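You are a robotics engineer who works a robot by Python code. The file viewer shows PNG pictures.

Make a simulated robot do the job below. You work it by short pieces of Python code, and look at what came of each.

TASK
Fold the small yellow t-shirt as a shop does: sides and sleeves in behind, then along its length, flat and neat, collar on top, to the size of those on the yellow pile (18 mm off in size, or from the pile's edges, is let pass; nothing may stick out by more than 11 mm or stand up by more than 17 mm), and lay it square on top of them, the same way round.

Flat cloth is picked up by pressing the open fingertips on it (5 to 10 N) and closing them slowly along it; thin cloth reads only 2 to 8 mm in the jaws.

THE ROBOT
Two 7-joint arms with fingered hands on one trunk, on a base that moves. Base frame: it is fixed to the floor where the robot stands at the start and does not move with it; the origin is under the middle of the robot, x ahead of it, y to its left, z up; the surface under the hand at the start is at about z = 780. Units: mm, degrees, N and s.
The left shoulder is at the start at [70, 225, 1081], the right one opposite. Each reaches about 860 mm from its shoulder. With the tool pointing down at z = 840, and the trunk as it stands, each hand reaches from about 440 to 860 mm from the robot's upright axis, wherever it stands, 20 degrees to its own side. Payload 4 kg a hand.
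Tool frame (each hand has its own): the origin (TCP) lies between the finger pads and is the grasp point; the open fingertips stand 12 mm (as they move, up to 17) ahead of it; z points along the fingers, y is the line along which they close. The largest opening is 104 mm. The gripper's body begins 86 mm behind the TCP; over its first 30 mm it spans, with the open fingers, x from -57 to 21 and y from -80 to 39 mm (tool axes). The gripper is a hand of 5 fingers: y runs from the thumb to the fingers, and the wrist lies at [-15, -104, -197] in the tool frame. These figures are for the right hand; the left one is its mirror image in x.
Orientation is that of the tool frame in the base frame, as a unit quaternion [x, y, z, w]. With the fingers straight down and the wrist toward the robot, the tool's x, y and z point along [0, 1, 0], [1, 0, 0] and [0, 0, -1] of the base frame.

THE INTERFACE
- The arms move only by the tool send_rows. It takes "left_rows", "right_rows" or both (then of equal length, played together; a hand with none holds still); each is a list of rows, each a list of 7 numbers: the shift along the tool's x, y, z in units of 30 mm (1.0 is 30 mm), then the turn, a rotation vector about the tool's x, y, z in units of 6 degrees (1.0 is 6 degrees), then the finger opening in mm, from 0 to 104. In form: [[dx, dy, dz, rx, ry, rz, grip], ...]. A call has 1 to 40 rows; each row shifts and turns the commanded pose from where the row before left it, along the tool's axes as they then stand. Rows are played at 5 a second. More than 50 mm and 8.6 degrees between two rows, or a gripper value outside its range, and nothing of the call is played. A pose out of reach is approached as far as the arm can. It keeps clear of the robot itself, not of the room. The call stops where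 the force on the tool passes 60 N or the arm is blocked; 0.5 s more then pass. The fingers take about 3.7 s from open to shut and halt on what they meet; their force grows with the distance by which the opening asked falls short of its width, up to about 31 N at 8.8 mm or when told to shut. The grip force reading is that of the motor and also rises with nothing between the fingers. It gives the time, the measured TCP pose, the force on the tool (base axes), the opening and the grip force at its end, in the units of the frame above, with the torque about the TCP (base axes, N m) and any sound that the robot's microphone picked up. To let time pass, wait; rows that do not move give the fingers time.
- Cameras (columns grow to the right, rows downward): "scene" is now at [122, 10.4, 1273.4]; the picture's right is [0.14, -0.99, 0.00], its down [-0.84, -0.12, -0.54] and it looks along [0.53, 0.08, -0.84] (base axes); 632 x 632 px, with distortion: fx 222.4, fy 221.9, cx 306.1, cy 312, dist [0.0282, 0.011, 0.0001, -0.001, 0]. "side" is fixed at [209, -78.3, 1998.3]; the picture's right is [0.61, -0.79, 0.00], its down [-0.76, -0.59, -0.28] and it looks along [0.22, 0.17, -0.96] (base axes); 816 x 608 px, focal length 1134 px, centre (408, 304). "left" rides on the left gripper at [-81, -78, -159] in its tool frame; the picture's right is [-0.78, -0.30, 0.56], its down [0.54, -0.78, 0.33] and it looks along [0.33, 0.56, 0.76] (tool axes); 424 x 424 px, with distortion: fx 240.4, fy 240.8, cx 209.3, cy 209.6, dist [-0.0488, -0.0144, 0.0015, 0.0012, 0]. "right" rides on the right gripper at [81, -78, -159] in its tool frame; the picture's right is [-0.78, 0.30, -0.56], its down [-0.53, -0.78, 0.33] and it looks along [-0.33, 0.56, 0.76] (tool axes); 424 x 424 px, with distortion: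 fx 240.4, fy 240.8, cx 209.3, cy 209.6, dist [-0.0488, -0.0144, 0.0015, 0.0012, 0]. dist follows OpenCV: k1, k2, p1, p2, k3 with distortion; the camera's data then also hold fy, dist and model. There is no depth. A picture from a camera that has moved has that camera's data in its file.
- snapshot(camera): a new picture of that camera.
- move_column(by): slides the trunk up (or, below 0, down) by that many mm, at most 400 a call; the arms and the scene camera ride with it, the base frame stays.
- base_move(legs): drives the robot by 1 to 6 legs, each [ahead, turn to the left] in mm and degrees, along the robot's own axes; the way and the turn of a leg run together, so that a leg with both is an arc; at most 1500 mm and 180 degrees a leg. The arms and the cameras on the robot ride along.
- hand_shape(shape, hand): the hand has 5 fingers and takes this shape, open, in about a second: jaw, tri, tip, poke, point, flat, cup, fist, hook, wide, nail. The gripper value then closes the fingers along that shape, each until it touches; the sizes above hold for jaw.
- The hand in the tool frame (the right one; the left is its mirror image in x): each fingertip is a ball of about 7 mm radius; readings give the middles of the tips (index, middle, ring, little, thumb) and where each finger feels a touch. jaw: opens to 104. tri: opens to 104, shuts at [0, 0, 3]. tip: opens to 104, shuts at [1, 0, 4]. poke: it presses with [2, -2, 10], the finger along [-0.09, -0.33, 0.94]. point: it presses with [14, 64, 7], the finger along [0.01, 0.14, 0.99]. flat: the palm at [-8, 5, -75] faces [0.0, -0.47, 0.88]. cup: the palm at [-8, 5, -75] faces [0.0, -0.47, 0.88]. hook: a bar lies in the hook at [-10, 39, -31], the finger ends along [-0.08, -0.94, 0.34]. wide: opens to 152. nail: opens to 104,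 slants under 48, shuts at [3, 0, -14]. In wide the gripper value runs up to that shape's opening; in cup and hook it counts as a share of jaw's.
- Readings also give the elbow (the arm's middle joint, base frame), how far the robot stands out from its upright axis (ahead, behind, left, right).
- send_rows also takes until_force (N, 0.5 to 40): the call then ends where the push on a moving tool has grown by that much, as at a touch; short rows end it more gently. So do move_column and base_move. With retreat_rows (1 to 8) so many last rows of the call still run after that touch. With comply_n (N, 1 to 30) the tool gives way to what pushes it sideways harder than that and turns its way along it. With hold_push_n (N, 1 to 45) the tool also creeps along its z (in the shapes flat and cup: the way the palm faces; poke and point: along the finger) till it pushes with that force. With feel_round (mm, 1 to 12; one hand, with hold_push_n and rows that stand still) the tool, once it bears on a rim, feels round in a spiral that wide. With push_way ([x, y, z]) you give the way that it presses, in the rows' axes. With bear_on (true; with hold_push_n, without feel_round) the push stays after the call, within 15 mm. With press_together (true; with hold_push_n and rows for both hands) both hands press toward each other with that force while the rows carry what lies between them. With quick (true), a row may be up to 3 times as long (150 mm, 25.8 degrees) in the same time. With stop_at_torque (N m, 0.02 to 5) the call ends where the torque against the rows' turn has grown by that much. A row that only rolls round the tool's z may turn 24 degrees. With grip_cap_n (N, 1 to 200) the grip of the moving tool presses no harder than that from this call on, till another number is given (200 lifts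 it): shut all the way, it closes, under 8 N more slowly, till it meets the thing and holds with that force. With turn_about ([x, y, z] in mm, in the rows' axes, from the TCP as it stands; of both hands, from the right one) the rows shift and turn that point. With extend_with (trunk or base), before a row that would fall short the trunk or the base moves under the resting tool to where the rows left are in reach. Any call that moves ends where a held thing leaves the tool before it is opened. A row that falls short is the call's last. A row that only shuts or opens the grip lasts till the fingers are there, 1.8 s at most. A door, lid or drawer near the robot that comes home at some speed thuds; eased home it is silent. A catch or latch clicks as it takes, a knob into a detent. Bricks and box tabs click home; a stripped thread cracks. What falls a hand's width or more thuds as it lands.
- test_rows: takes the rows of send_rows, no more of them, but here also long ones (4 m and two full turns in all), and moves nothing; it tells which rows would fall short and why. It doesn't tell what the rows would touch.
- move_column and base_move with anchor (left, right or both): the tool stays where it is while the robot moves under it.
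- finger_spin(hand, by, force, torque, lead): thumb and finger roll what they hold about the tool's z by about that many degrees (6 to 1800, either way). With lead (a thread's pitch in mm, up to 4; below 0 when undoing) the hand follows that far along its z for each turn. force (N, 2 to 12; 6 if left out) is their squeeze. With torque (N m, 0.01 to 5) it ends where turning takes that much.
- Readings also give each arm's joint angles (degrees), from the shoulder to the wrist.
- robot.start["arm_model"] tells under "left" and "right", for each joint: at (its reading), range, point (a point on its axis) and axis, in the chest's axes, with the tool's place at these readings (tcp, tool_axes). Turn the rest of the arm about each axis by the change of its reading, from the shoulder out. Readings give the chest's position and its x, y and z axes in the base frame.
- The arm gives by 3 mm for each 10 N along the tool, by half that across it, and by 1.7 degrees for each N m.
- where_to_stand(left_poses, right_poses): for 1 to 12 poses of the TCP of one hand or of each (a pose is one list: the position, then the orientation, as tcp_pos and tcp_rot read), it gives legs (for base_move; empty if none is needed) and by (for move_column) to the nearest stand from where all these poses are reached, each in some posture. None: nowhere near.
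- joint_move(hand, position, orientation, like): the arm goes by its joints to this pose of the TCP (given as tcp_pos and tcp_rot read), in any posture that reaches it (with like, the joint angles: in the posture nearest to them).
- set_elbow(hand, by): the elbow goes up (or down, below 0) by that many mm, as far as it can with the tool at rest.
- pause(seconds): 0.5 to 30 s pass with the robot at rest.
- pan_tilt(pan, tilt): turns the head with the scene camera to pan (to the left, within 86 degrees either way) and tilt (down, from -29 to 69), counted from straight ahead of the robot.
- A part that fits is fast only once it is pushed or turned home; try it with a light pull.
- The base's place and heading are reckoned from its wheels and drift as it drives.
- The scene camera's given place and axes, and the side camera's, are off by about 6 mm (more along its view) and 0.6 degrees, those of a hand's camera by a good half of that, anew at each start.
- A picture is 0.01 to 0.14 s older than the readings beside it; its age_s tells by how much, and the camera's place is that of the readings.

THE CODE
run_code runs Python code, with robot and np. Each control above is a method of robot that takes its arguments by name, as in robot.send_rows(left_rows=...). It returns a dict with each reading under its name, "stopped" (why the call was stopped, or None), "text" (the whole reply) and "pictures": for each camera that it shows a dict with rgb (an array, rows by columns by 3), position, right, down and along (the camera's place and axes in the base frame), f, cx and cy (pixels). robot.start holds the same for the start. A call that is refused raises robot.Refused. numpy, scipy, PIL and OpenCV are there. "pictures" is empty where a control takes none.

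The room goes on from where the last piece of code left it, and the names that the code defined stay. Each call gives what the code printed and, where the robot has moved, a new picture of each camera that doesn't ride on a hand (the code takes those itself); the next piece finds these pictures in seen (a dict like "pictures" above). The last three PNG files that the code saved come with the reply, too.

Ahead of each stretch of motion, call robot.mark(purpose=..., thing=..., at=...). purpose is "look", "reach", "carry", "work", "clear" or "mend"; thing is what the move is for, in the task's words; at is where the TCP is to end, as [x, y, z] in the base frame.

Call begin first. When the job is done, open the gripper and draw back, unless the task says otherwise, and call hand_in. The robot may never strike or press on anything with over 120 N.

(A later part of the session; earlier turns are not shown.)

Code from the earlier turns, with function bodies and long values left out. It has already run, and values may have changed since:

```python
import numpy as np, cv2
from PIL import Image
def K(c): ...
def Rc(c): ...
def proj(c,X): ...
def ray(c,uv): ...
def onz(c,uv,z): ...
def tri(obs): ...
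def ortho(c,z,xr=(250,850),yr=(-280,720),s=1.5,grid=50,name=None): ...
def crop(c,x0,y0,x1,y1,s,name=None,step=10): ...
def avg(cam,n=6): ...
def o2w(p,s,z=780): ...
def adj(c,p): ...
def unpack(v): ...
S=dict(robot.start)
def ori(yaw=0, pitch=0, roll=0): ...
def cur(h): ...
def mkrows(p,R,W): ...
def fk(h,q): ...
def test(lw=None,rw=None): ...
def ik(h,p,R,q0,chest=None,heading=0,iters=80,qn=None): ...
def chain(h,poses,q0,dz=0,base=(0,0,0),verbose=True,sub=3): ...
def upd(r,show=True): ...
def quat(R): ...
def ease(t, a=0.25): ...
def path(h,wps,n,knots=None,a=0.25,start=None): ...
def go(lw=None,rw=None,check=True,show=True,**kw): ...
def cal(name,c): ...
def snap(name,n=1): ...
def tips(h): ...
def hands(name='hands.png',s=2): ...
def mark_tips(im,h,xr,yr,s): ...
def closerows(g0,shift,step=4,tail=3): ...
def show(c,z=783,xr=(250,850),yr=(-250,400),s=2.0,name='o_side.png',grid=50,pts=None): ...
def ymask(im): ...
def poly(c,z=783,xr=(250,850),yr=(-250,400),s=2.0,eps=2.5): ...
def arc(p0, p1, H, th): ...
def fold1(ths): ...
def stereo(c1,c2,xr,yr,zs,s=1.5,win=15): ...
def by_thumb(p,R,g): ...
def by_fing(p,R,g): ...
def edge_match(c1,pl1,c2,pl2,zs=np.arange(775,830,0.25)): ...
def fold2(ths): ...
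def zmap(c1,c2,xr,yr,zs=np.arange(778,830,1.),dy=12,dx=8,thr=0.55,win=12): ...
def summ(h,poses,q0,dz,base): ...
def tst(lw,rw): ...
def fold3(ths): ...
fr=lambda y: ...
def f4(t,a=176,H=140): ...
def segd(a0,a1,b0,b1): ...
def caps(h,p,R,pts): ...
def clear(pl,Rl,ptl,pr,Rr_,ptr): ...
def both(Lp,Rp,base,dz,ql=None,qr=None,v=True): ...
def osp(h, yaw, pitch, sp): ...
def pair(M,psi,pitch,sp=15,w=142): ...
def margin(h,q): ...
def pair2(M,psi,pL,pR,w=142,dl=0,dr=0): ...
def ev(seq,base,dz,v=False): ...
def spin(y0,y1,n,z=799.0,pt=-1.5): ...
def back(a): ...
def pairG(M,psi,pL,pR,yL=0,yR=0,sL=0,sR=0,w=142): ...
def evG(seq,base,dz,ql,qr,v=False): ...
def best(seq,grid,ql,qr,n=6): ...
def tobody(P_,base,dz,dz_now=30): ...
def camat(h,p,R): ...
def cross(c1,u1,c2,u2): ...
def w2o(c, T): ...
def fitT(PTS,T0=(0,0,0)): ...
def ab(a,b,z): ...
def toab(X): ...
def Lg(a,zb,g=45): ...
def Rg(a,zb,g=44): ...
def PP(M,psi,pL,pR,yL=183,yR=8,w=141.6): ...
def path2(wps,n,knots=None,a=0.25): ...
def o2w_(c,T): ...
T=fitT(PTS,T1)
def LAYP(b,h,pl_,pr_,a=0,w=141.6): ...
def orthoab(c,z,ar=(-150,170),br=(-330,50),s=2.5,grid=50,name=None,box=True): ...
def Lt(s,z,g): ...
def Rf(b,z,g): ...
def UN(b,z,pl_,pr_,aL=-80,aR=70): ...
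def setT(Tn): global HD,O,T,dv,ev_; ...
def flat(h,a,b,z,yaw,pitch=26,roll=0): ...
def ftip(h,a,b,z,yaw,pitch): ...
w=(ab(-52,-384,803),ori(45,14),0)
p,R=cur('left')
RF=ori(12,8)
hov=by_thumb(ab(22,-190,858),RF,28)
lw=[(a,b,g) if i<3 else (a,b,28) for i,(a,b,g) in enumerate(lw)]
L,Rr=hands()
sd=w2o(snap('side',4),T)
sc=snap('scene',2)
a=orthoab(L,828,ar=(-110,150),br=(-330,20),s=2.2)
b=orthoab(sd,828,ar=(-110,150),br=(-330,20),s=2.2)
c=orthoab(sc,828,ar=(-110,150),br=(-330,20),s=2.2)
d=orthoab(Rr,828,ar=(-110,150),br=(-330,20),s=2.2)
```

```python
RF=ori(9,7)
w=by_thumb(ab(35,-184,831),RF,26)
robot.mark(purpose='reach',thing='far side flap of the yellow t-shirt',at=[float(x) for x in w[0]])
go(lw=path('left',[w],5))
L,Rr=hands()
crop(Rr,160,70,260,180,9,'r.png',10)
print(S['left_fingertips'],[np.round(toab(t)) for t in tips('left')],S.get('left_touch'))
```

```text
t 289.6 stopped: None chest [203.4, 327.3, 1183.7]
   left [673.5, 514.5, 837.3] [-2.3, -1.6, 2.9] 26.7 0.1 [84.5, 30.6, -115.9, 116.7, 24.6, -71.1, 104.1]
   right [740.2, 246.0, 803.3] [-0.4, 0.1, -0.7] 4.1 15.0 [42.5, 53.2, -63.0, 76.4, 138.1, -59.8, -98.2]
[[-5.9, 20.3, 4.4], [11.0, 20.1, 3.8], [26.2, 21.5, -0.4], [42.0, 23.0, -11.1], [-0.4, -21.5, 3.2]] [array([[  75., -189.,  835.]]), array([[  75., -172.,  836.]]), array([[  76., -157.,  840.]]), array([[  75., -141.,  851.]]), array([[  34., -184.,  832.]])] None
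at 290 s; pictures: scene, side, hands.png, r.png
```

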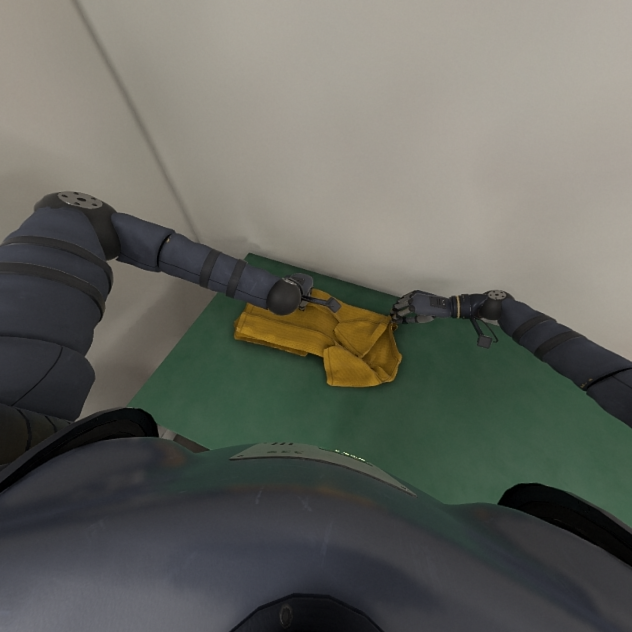

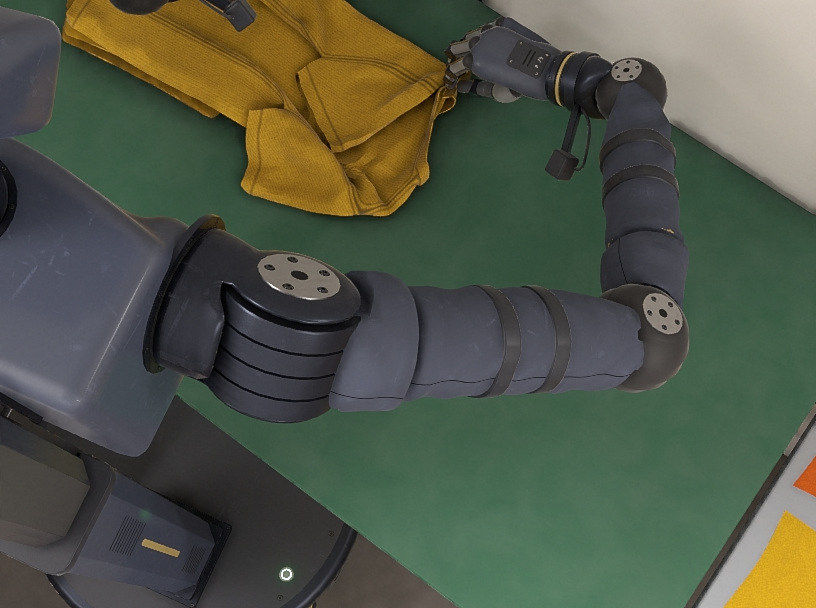

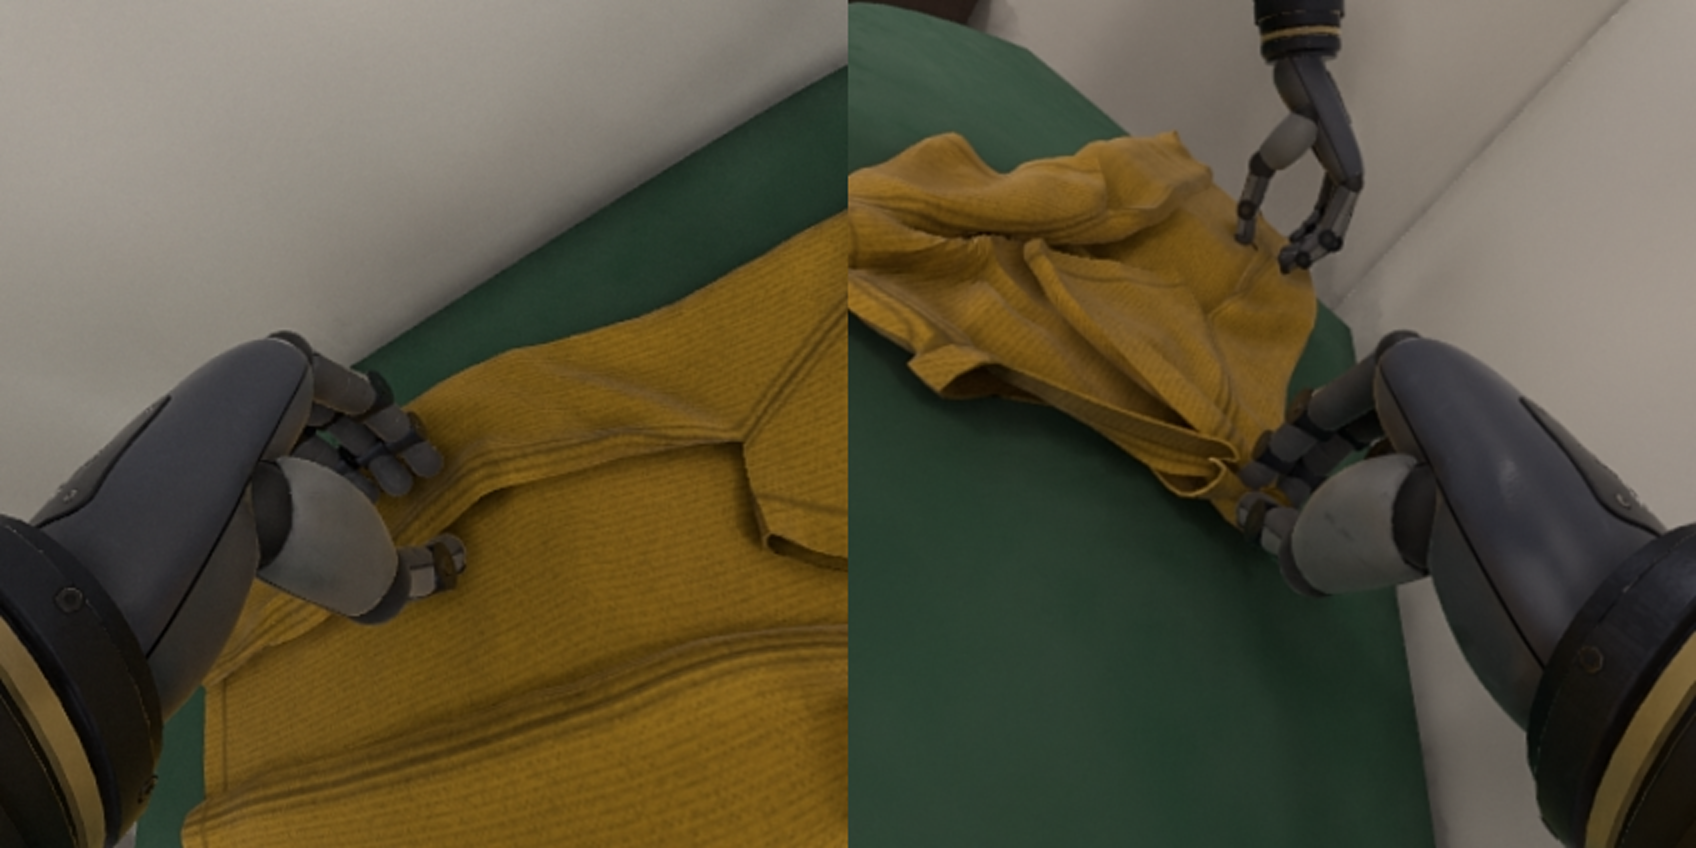

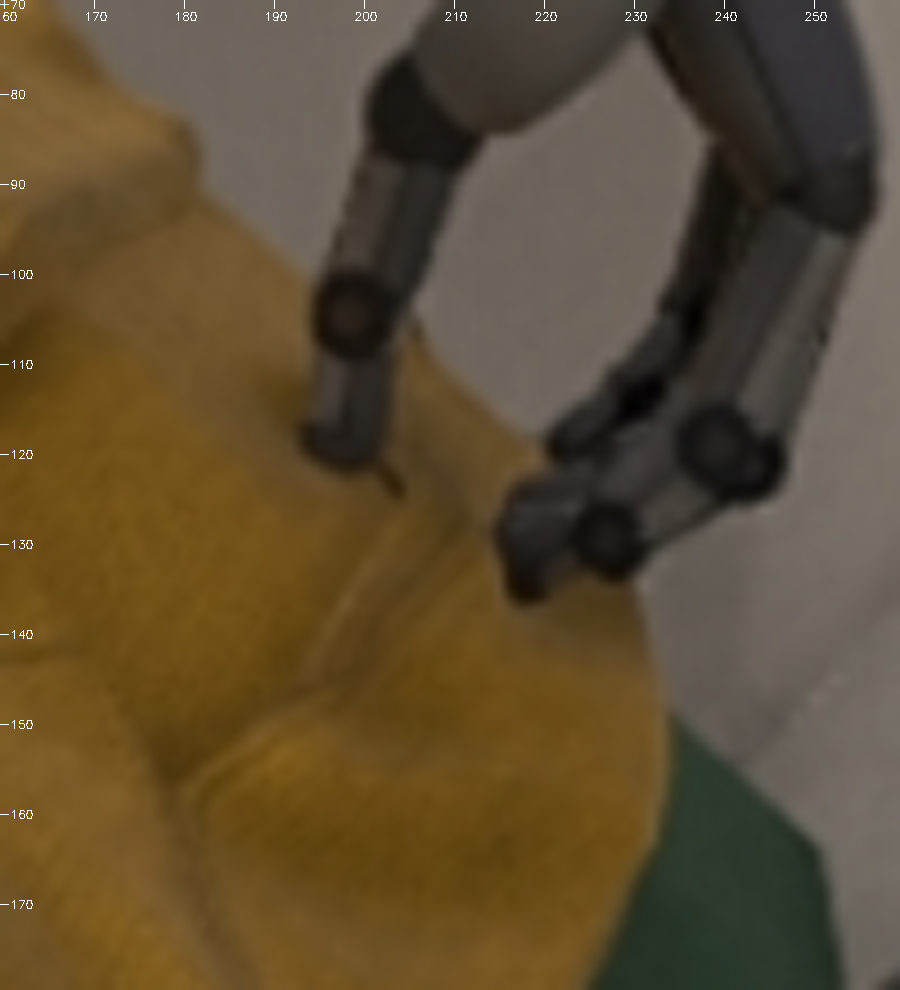

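```python
R1=ori(9,4)
w1=by_thumb(ab(36,-184,829.5),R1,25)
y=R1[:,1]
w2=(w1[0]-5*y+np.array([0,0,-0.5]),R1,0)
lw=path('left',[w1],2,a=0)+[(w1[0]+(w2[0]-w1[0])*k/6,R1,max(0,24-4*k)) for k in range(1,7)]+[w2]*2
robot.mark(purpose='work',thing='far side flap of the yellow t-shirt',at=[float(x) for x in ab(42,-183,840)])
go(lw=lw,grip_cap_n=15)
print(S['left_fingertips'],S['left_opening'])
go(lw=path('left',[(ab(42,-183,840),ori(9,5),0)],3))
L,Rr=hands()
crop(Rr,160,70,260,180,9,'r.png',10)
print(S['left_fingertips'],[np.round(toab(t)) for t in tips('left')],S.get('left_touch'))
```

```text
t 292.7 stopped: None chest [203.4, 327.2, 1183.7]
   left [671.7, 514.2, 834.8] [1.2, 0.3, 4.9] 8.4 15.2 [84.9, 30.5, -115.3, 115.7, 28.4, -69.7, 101.7]
   right [740.3, 245.9, 803.3] [-0.2, 0.0, -1.0] 4.1 14.9 [42.5, 53.2, -63.0, 76.4, 138.1, -59.8, -98.2]
[[-5.8, 10.6, 3.8], [10.9, 10.0, 2.5], [27.2, 7.0, 0.4], [43.3, 9.7, -11.7], [-1.7, -3.8, 0.4]] 8.4
t 293.7 stopped: None chest [203.5, 327.3, 1183.6]
   left [659.7, 513.1, 838.2] [0.0, 1.4, 1.2] 8.1 15.1 [84.8, 31.2, -115.4, 118.5, 27.4, -71.9, 102.7]
   right [740.3, 246.0, 803.4] [-0.6, -0.1, -1.1] 4.1 14.6 [42.5, 53.2, -63.0, 76.4, 138.1, -59.8, -98.2]
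[[-5.8, 10.6, 3.8], [10.9, 10.0, 2.5], [27.2, 5.9, 1.2], [42.8, 9.1, -12.4], [-1.7, -3.8, 0.4]] [array([[  52., -189.,  835.]]), array([[  51., -172.,  837.]]), array([[  46., -156.,  838.]]), array([[  48., -140.,  852.]]), array([[  37., -185.,  838.]])] None
at 294 s; pictures: scene, side, hands.png, r.png
```

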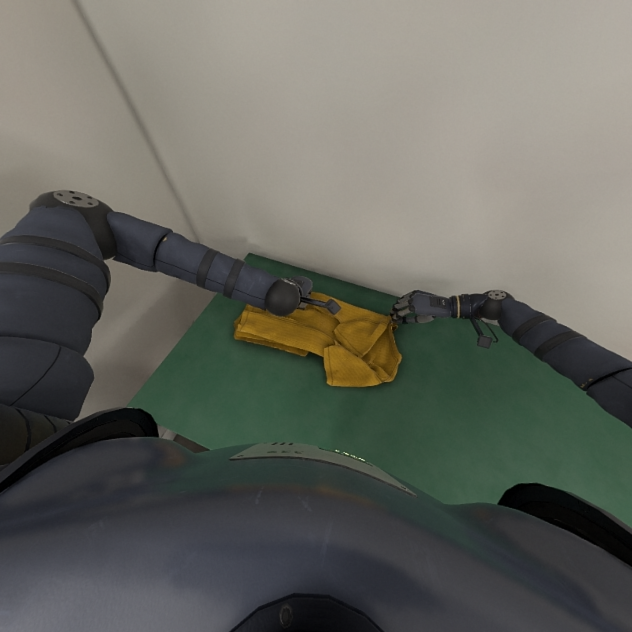

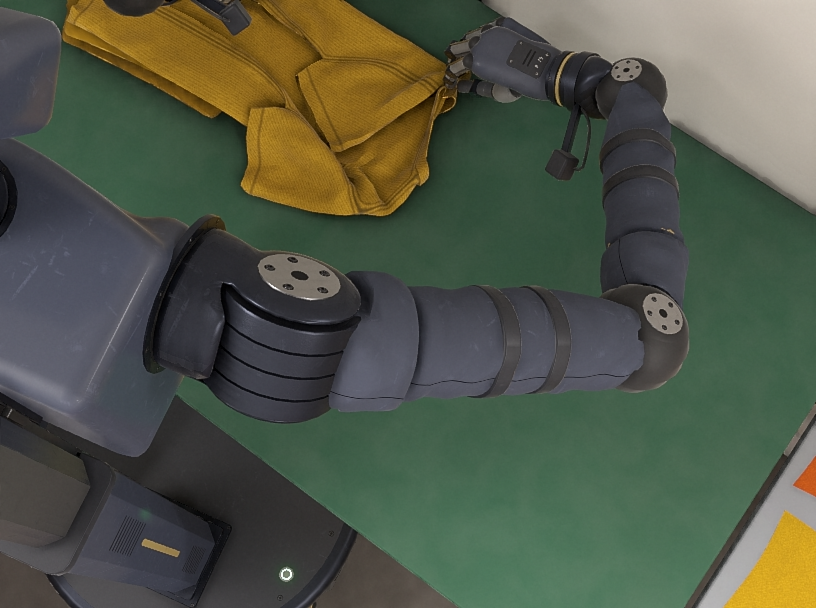

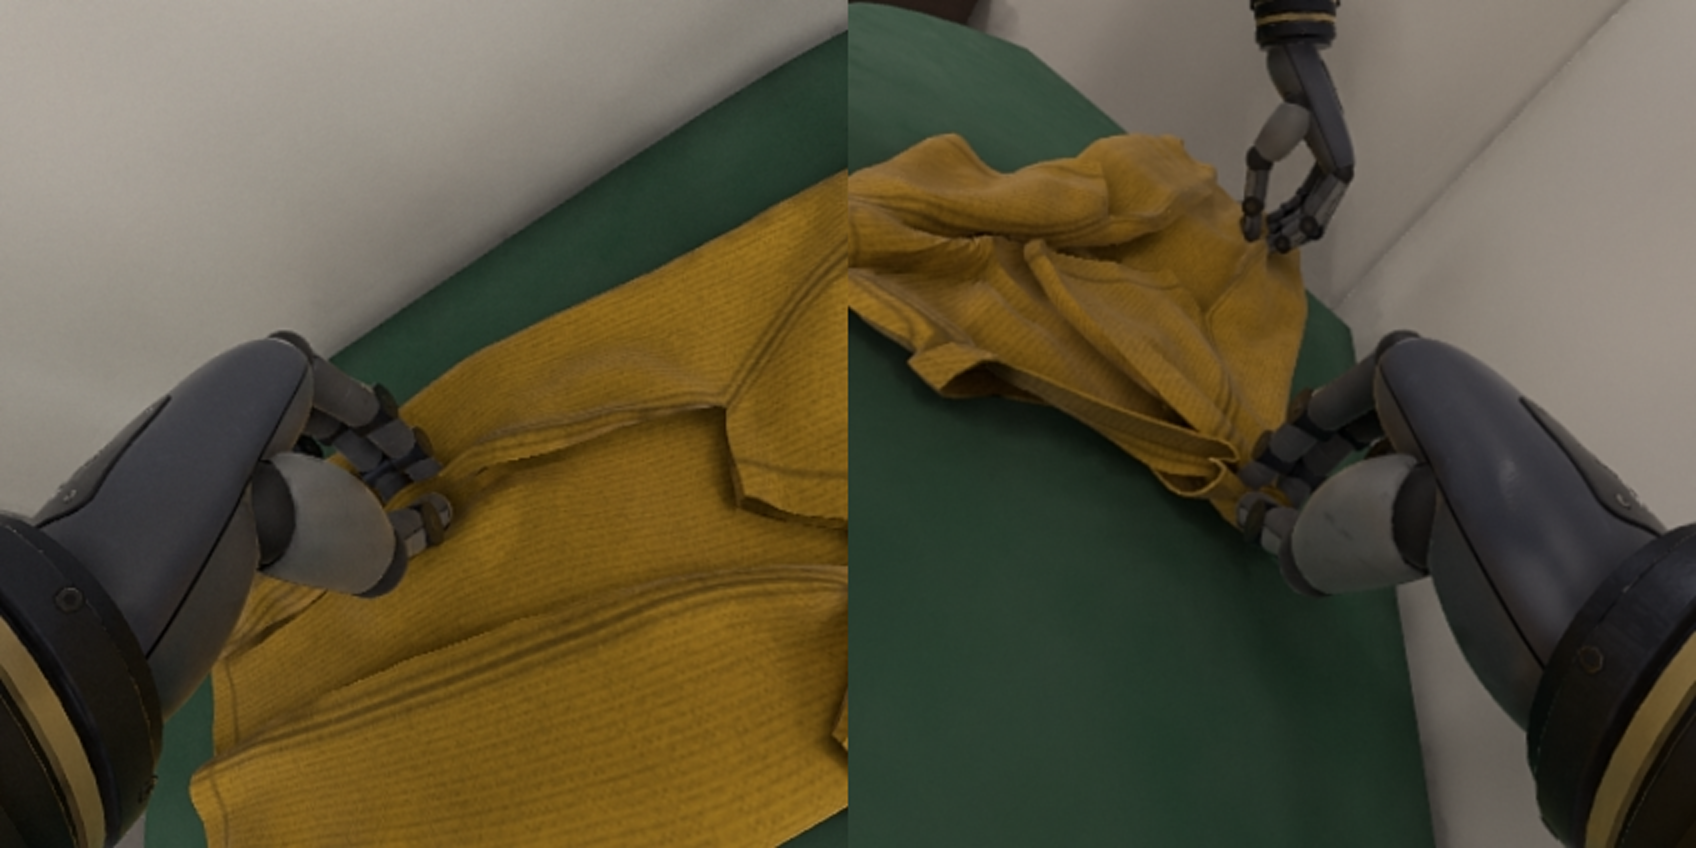

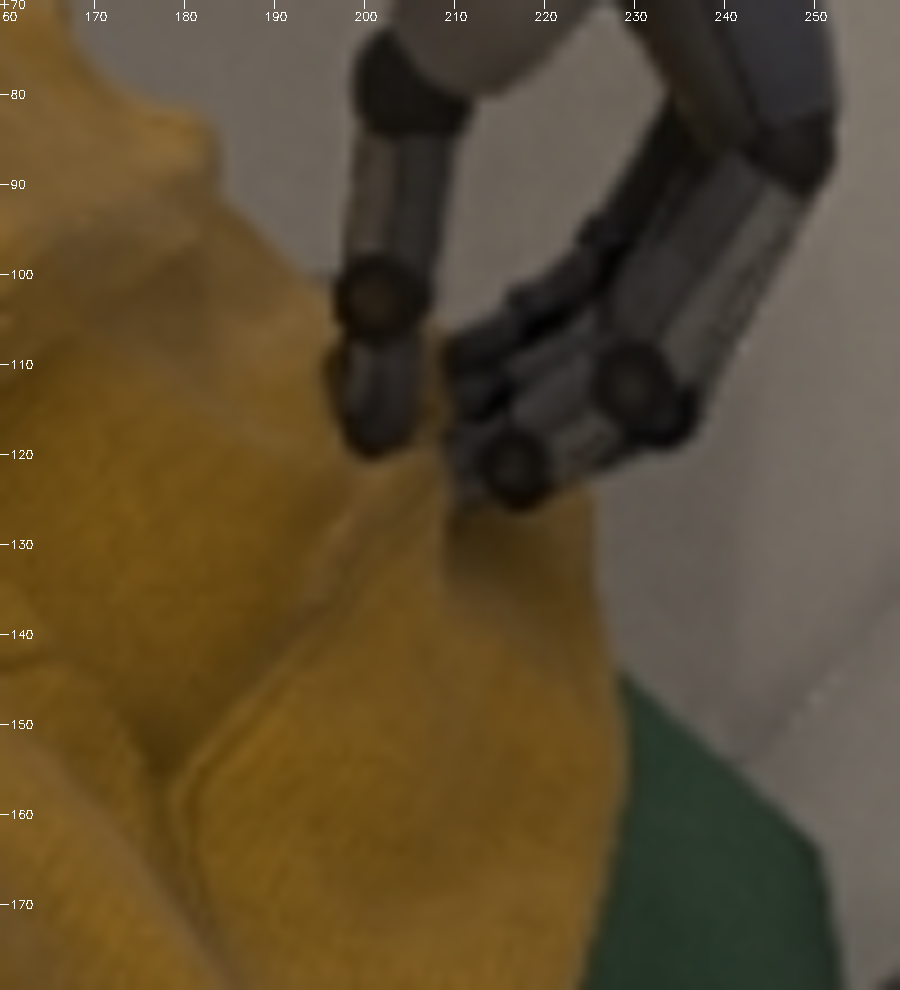

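```python
sd0=sd; sd=w2o(snap('side',4),T); sc=snap('scene',3)
a=orthoab(L,828,ar=(-120,150),br=(-330,20),s=2.2)
b=orthoab(sd,828,ar=(-120,150),br=(-330,20),s=2.2)
c=orthoab(sc,828,ar=(-120,150),br=(-330,20),s=2.2)
d=orthoab(sd0,828,ar=(-120,150),br=(-330,20),s=2.2)
Image.fromarray(np.vstack([np.hstack([a,b]),np.hstack([c,d])])).save('o1.png')
crop(L,100,170,330,400,5,'l.png',20)
```

```text
at 294 s; pictures: o1.png, l.png
```

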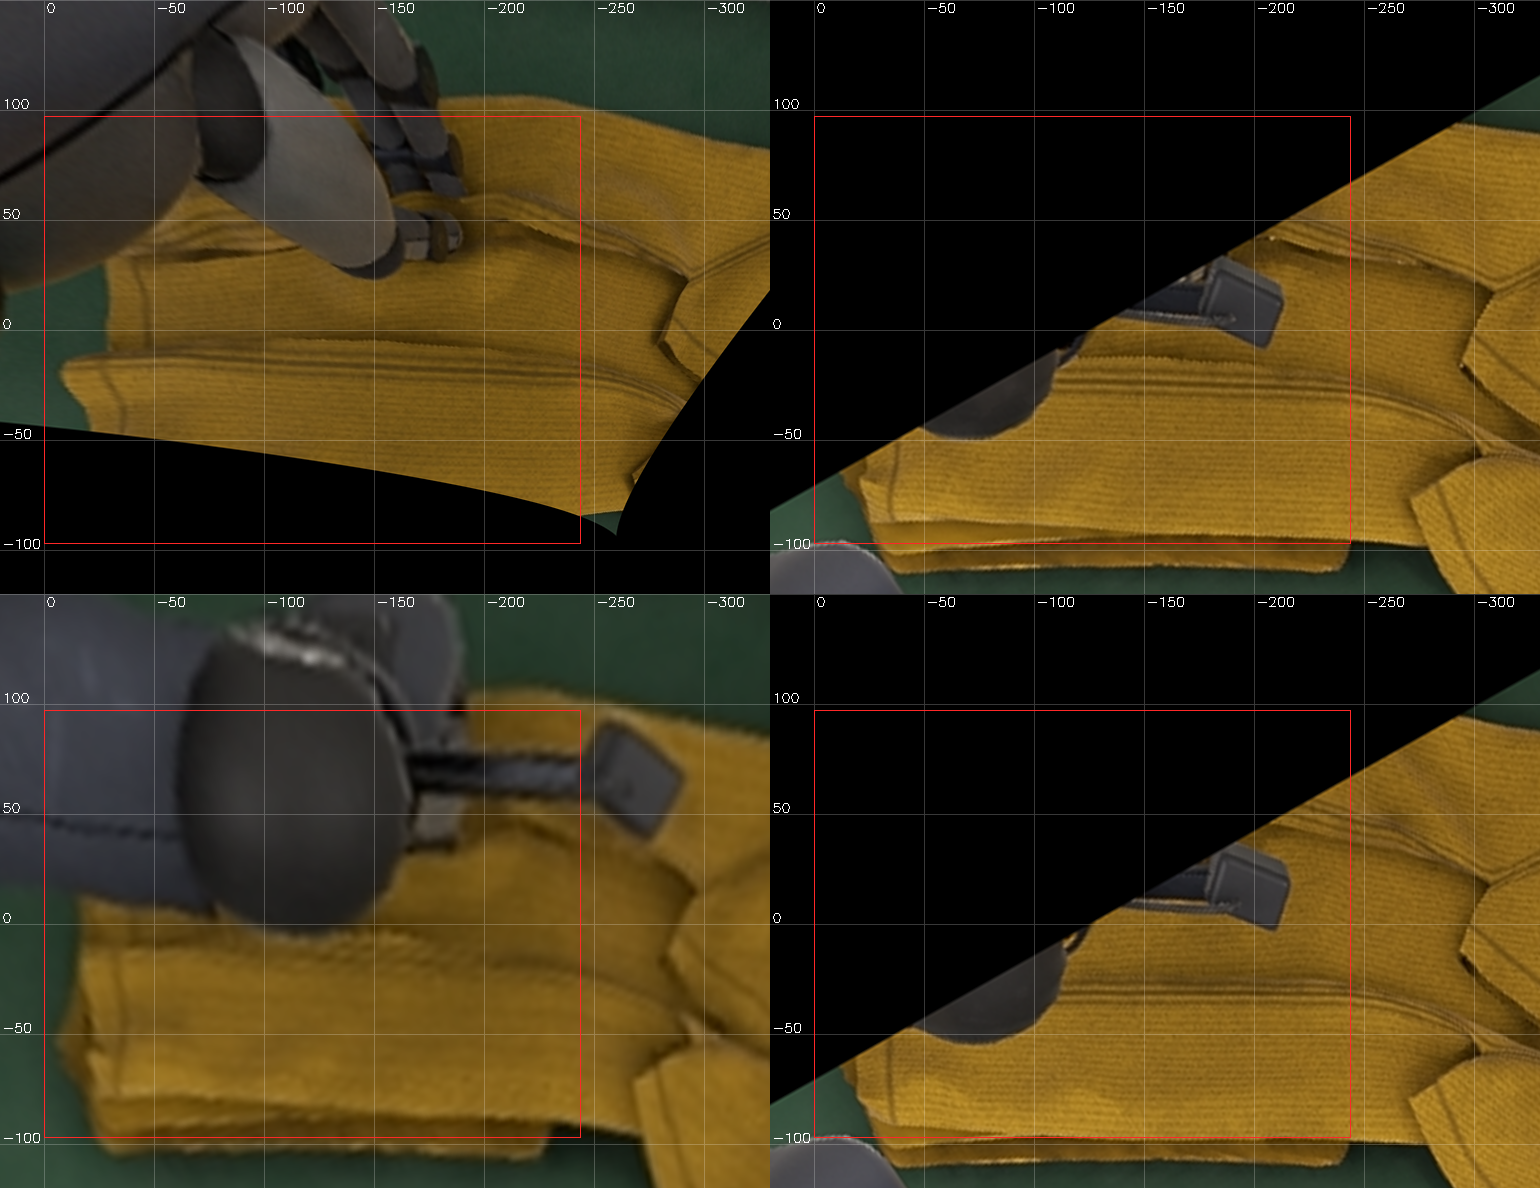

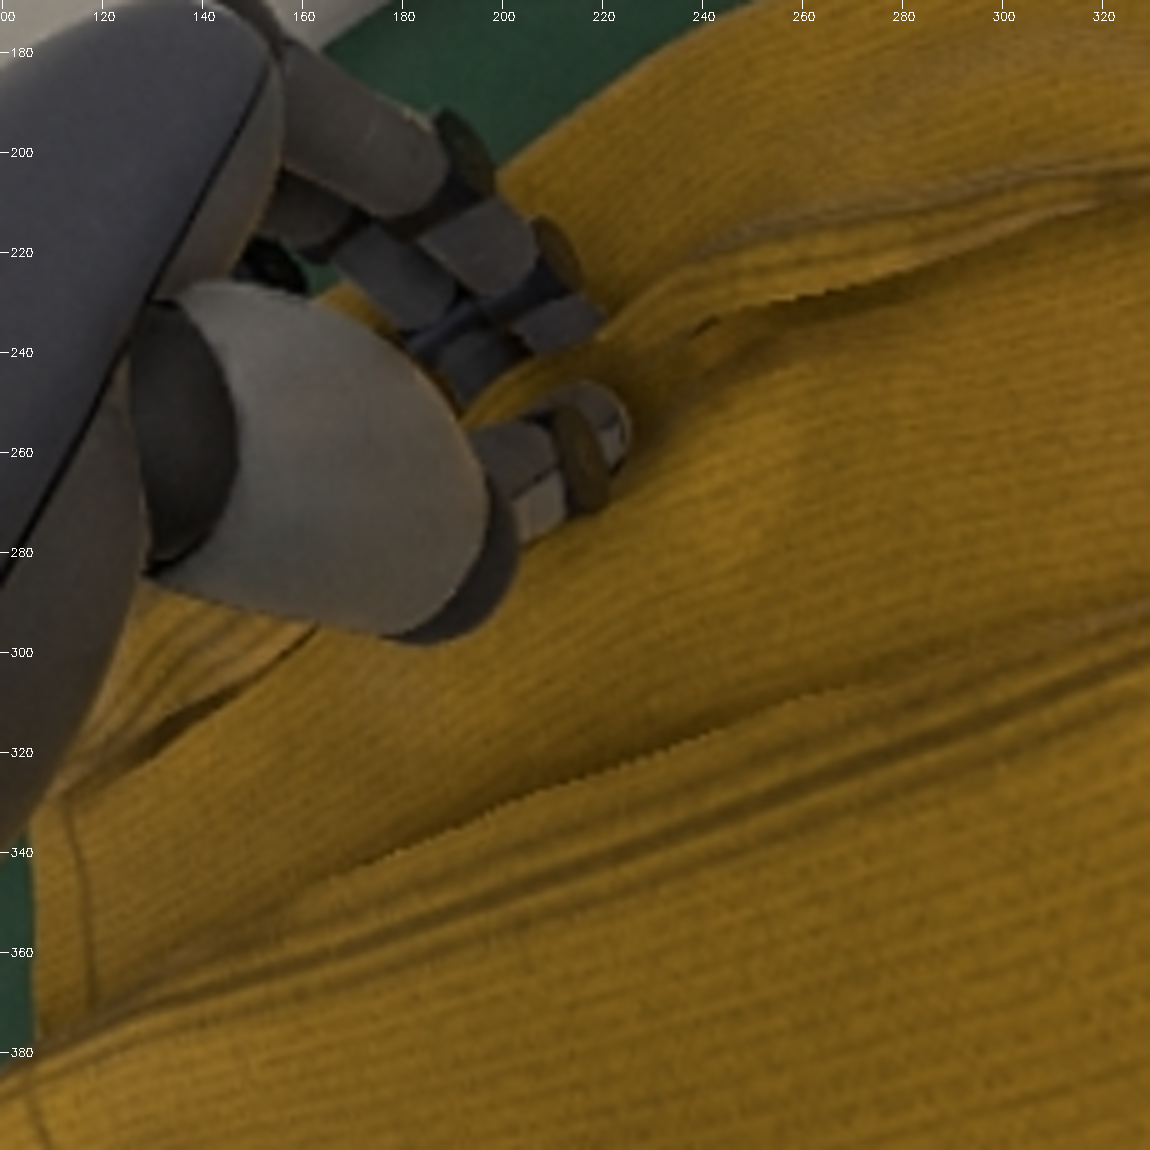

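```python
R1=ori(9,6); y=R1[:,1]
p0=ab(34,-183,835.5)
lw=path('left',[(p0,R1,0)],3)
for k,g in enumerate([10,14,18,22,26,30]):
    lw.append((p0-np.array([y[0],y[1],0])*(g-8)/2+np.array([0,0,-0.2*k]),R1,g))
pe=lw[-1][0]
lw+= [(pe,R1,30)]
lw+=[(pe+np.array([-1,0,4.]),R1,30),(pe+np.array([-4,0,14.]),R1,30),(pe+np.array([-10,-3,30.]),R1,30)]
robot.mark(purpose='work',thing='far side flap of the yellow t-shirt',at=[float(x) for x in lw[-1][0]])
go(lw=lw)
L,Rr=hands()
sd=w2o(snap('side',4),T); sc=snap('scene',3)
a=orthoab(L,828,ar=(-120,150),br=(-330,20),s=2.2)
b=orthoab(sd,828,ar=(-120,150),br=(-330,20),s=2.2)
c=orthoab(sc,828,ar=(-120,150),br=(-330,20),s=2.2)
d=orthoab(sd0,828,ar=(-120,150),br=(-330,20),s=2.2)
Image.fromarray(np.vstack([np.hstack([a,b]),np.hstack([c,d])])).save('o1.png')
```

```text
t 296.8 stopped: None chest [203.3, 327.3, 1183.6]
   left [631.8, 507.7, 864.5] [-1.1, -1.2, 0.8] 28.9 0.1 [86.4, 32.9, -114.5, 126.5, 26.8, -77.7, 105.0]
   right [740.2, 245.9, 803.4] [-0.5, 0.0, -1.1] 4.1 15.0 [42.5, 53.2, -63.0, 76.4, 138.1, -59.8, -98.2]
at 297 s; pictures: scene, side, hands.png, o1.png
```

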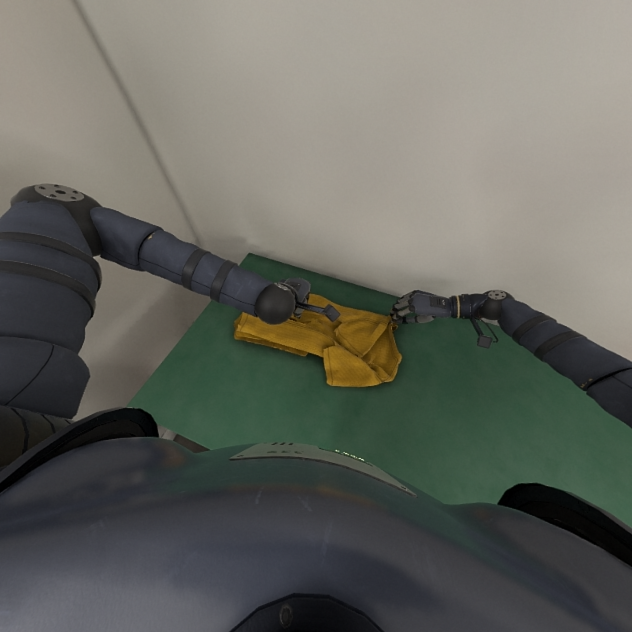

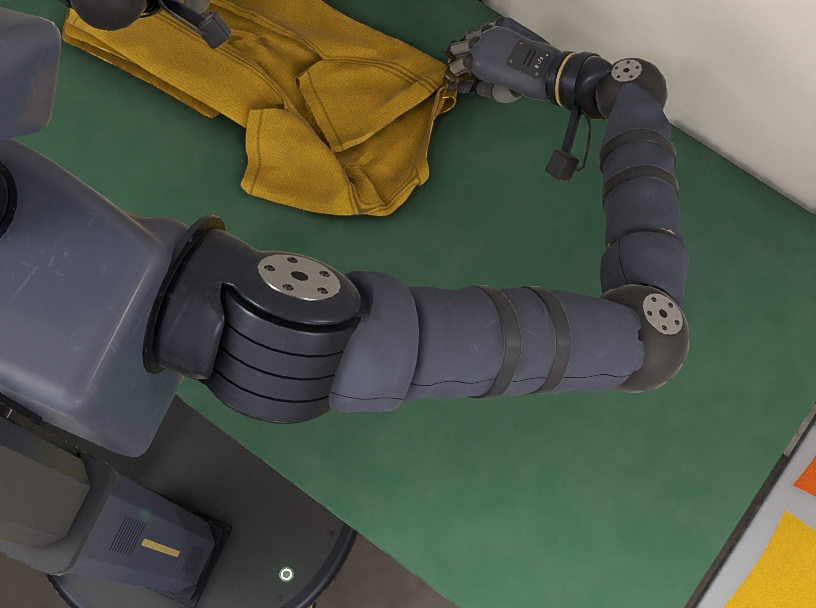

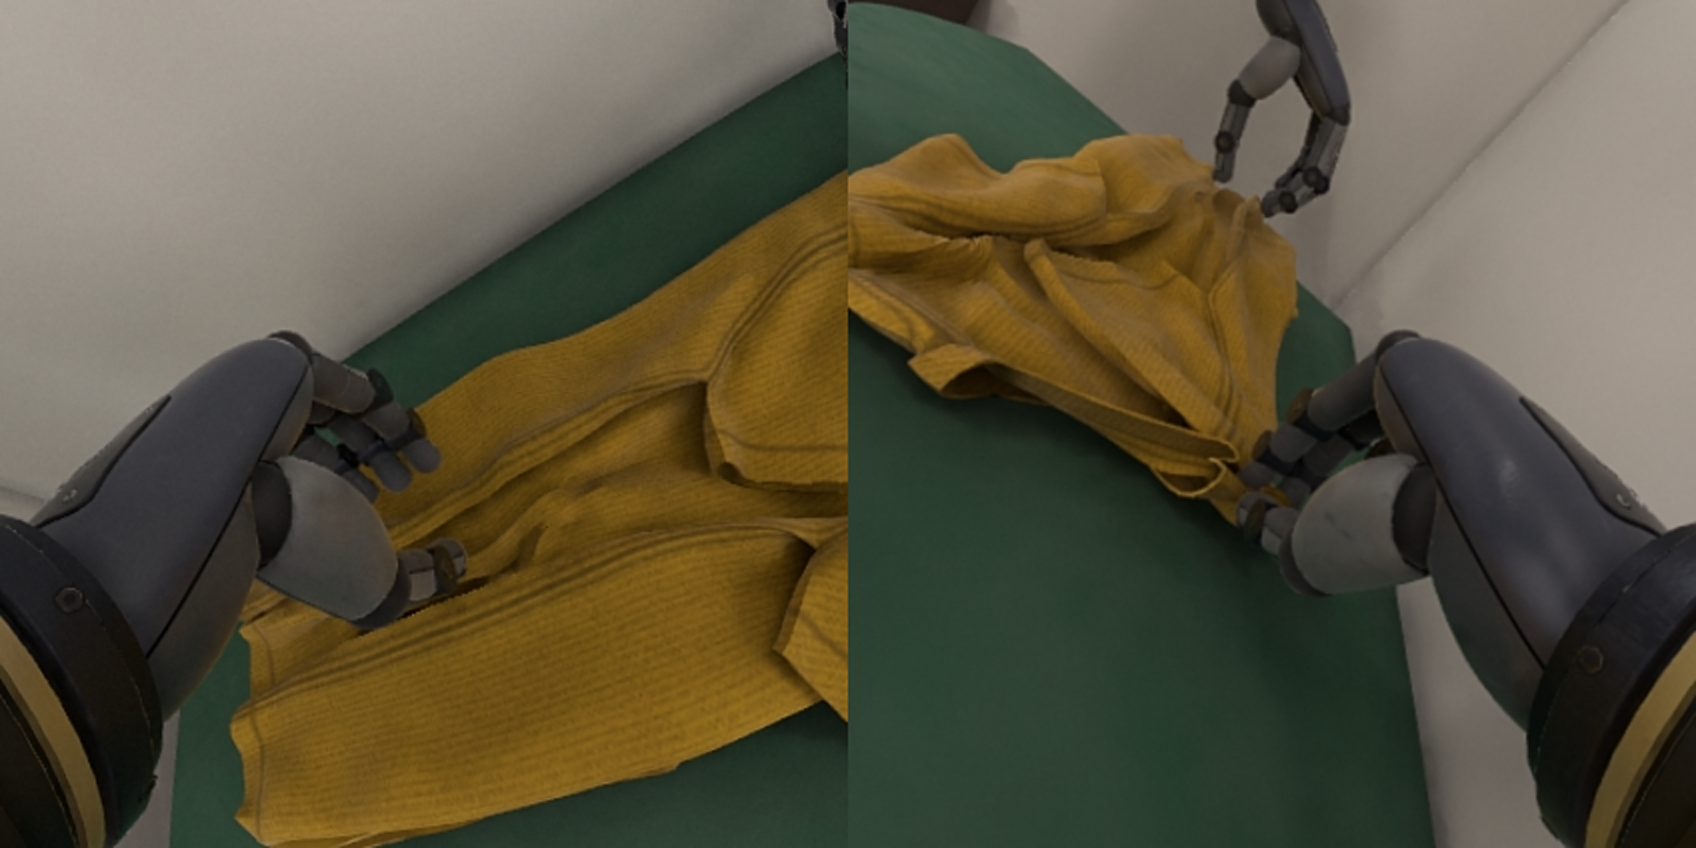

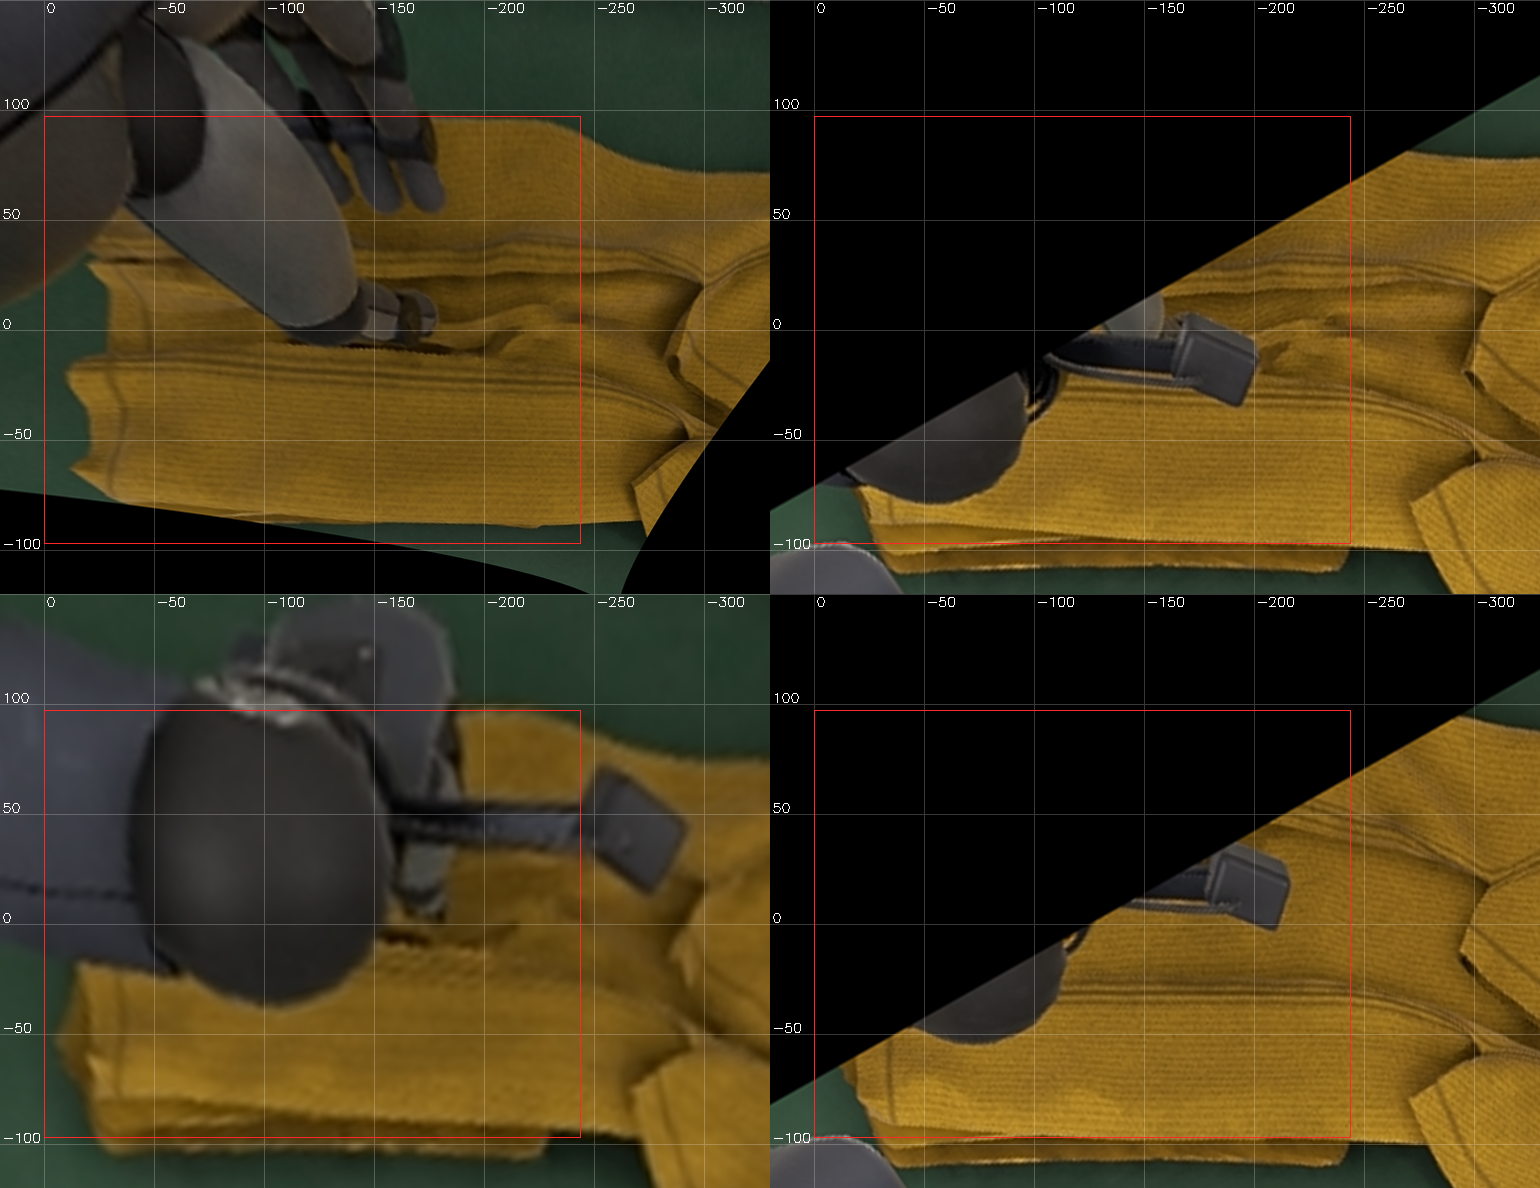

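```python
crop(Rr,100,50,240,190,8,'r.png',10)
crop(L,100,170,424,424,4,'l.png',20)
crop(sd,180,0,470,230,4,'s.png',20)
```

```text
at 297 s; pictures: r.png, l.png, s.png
```

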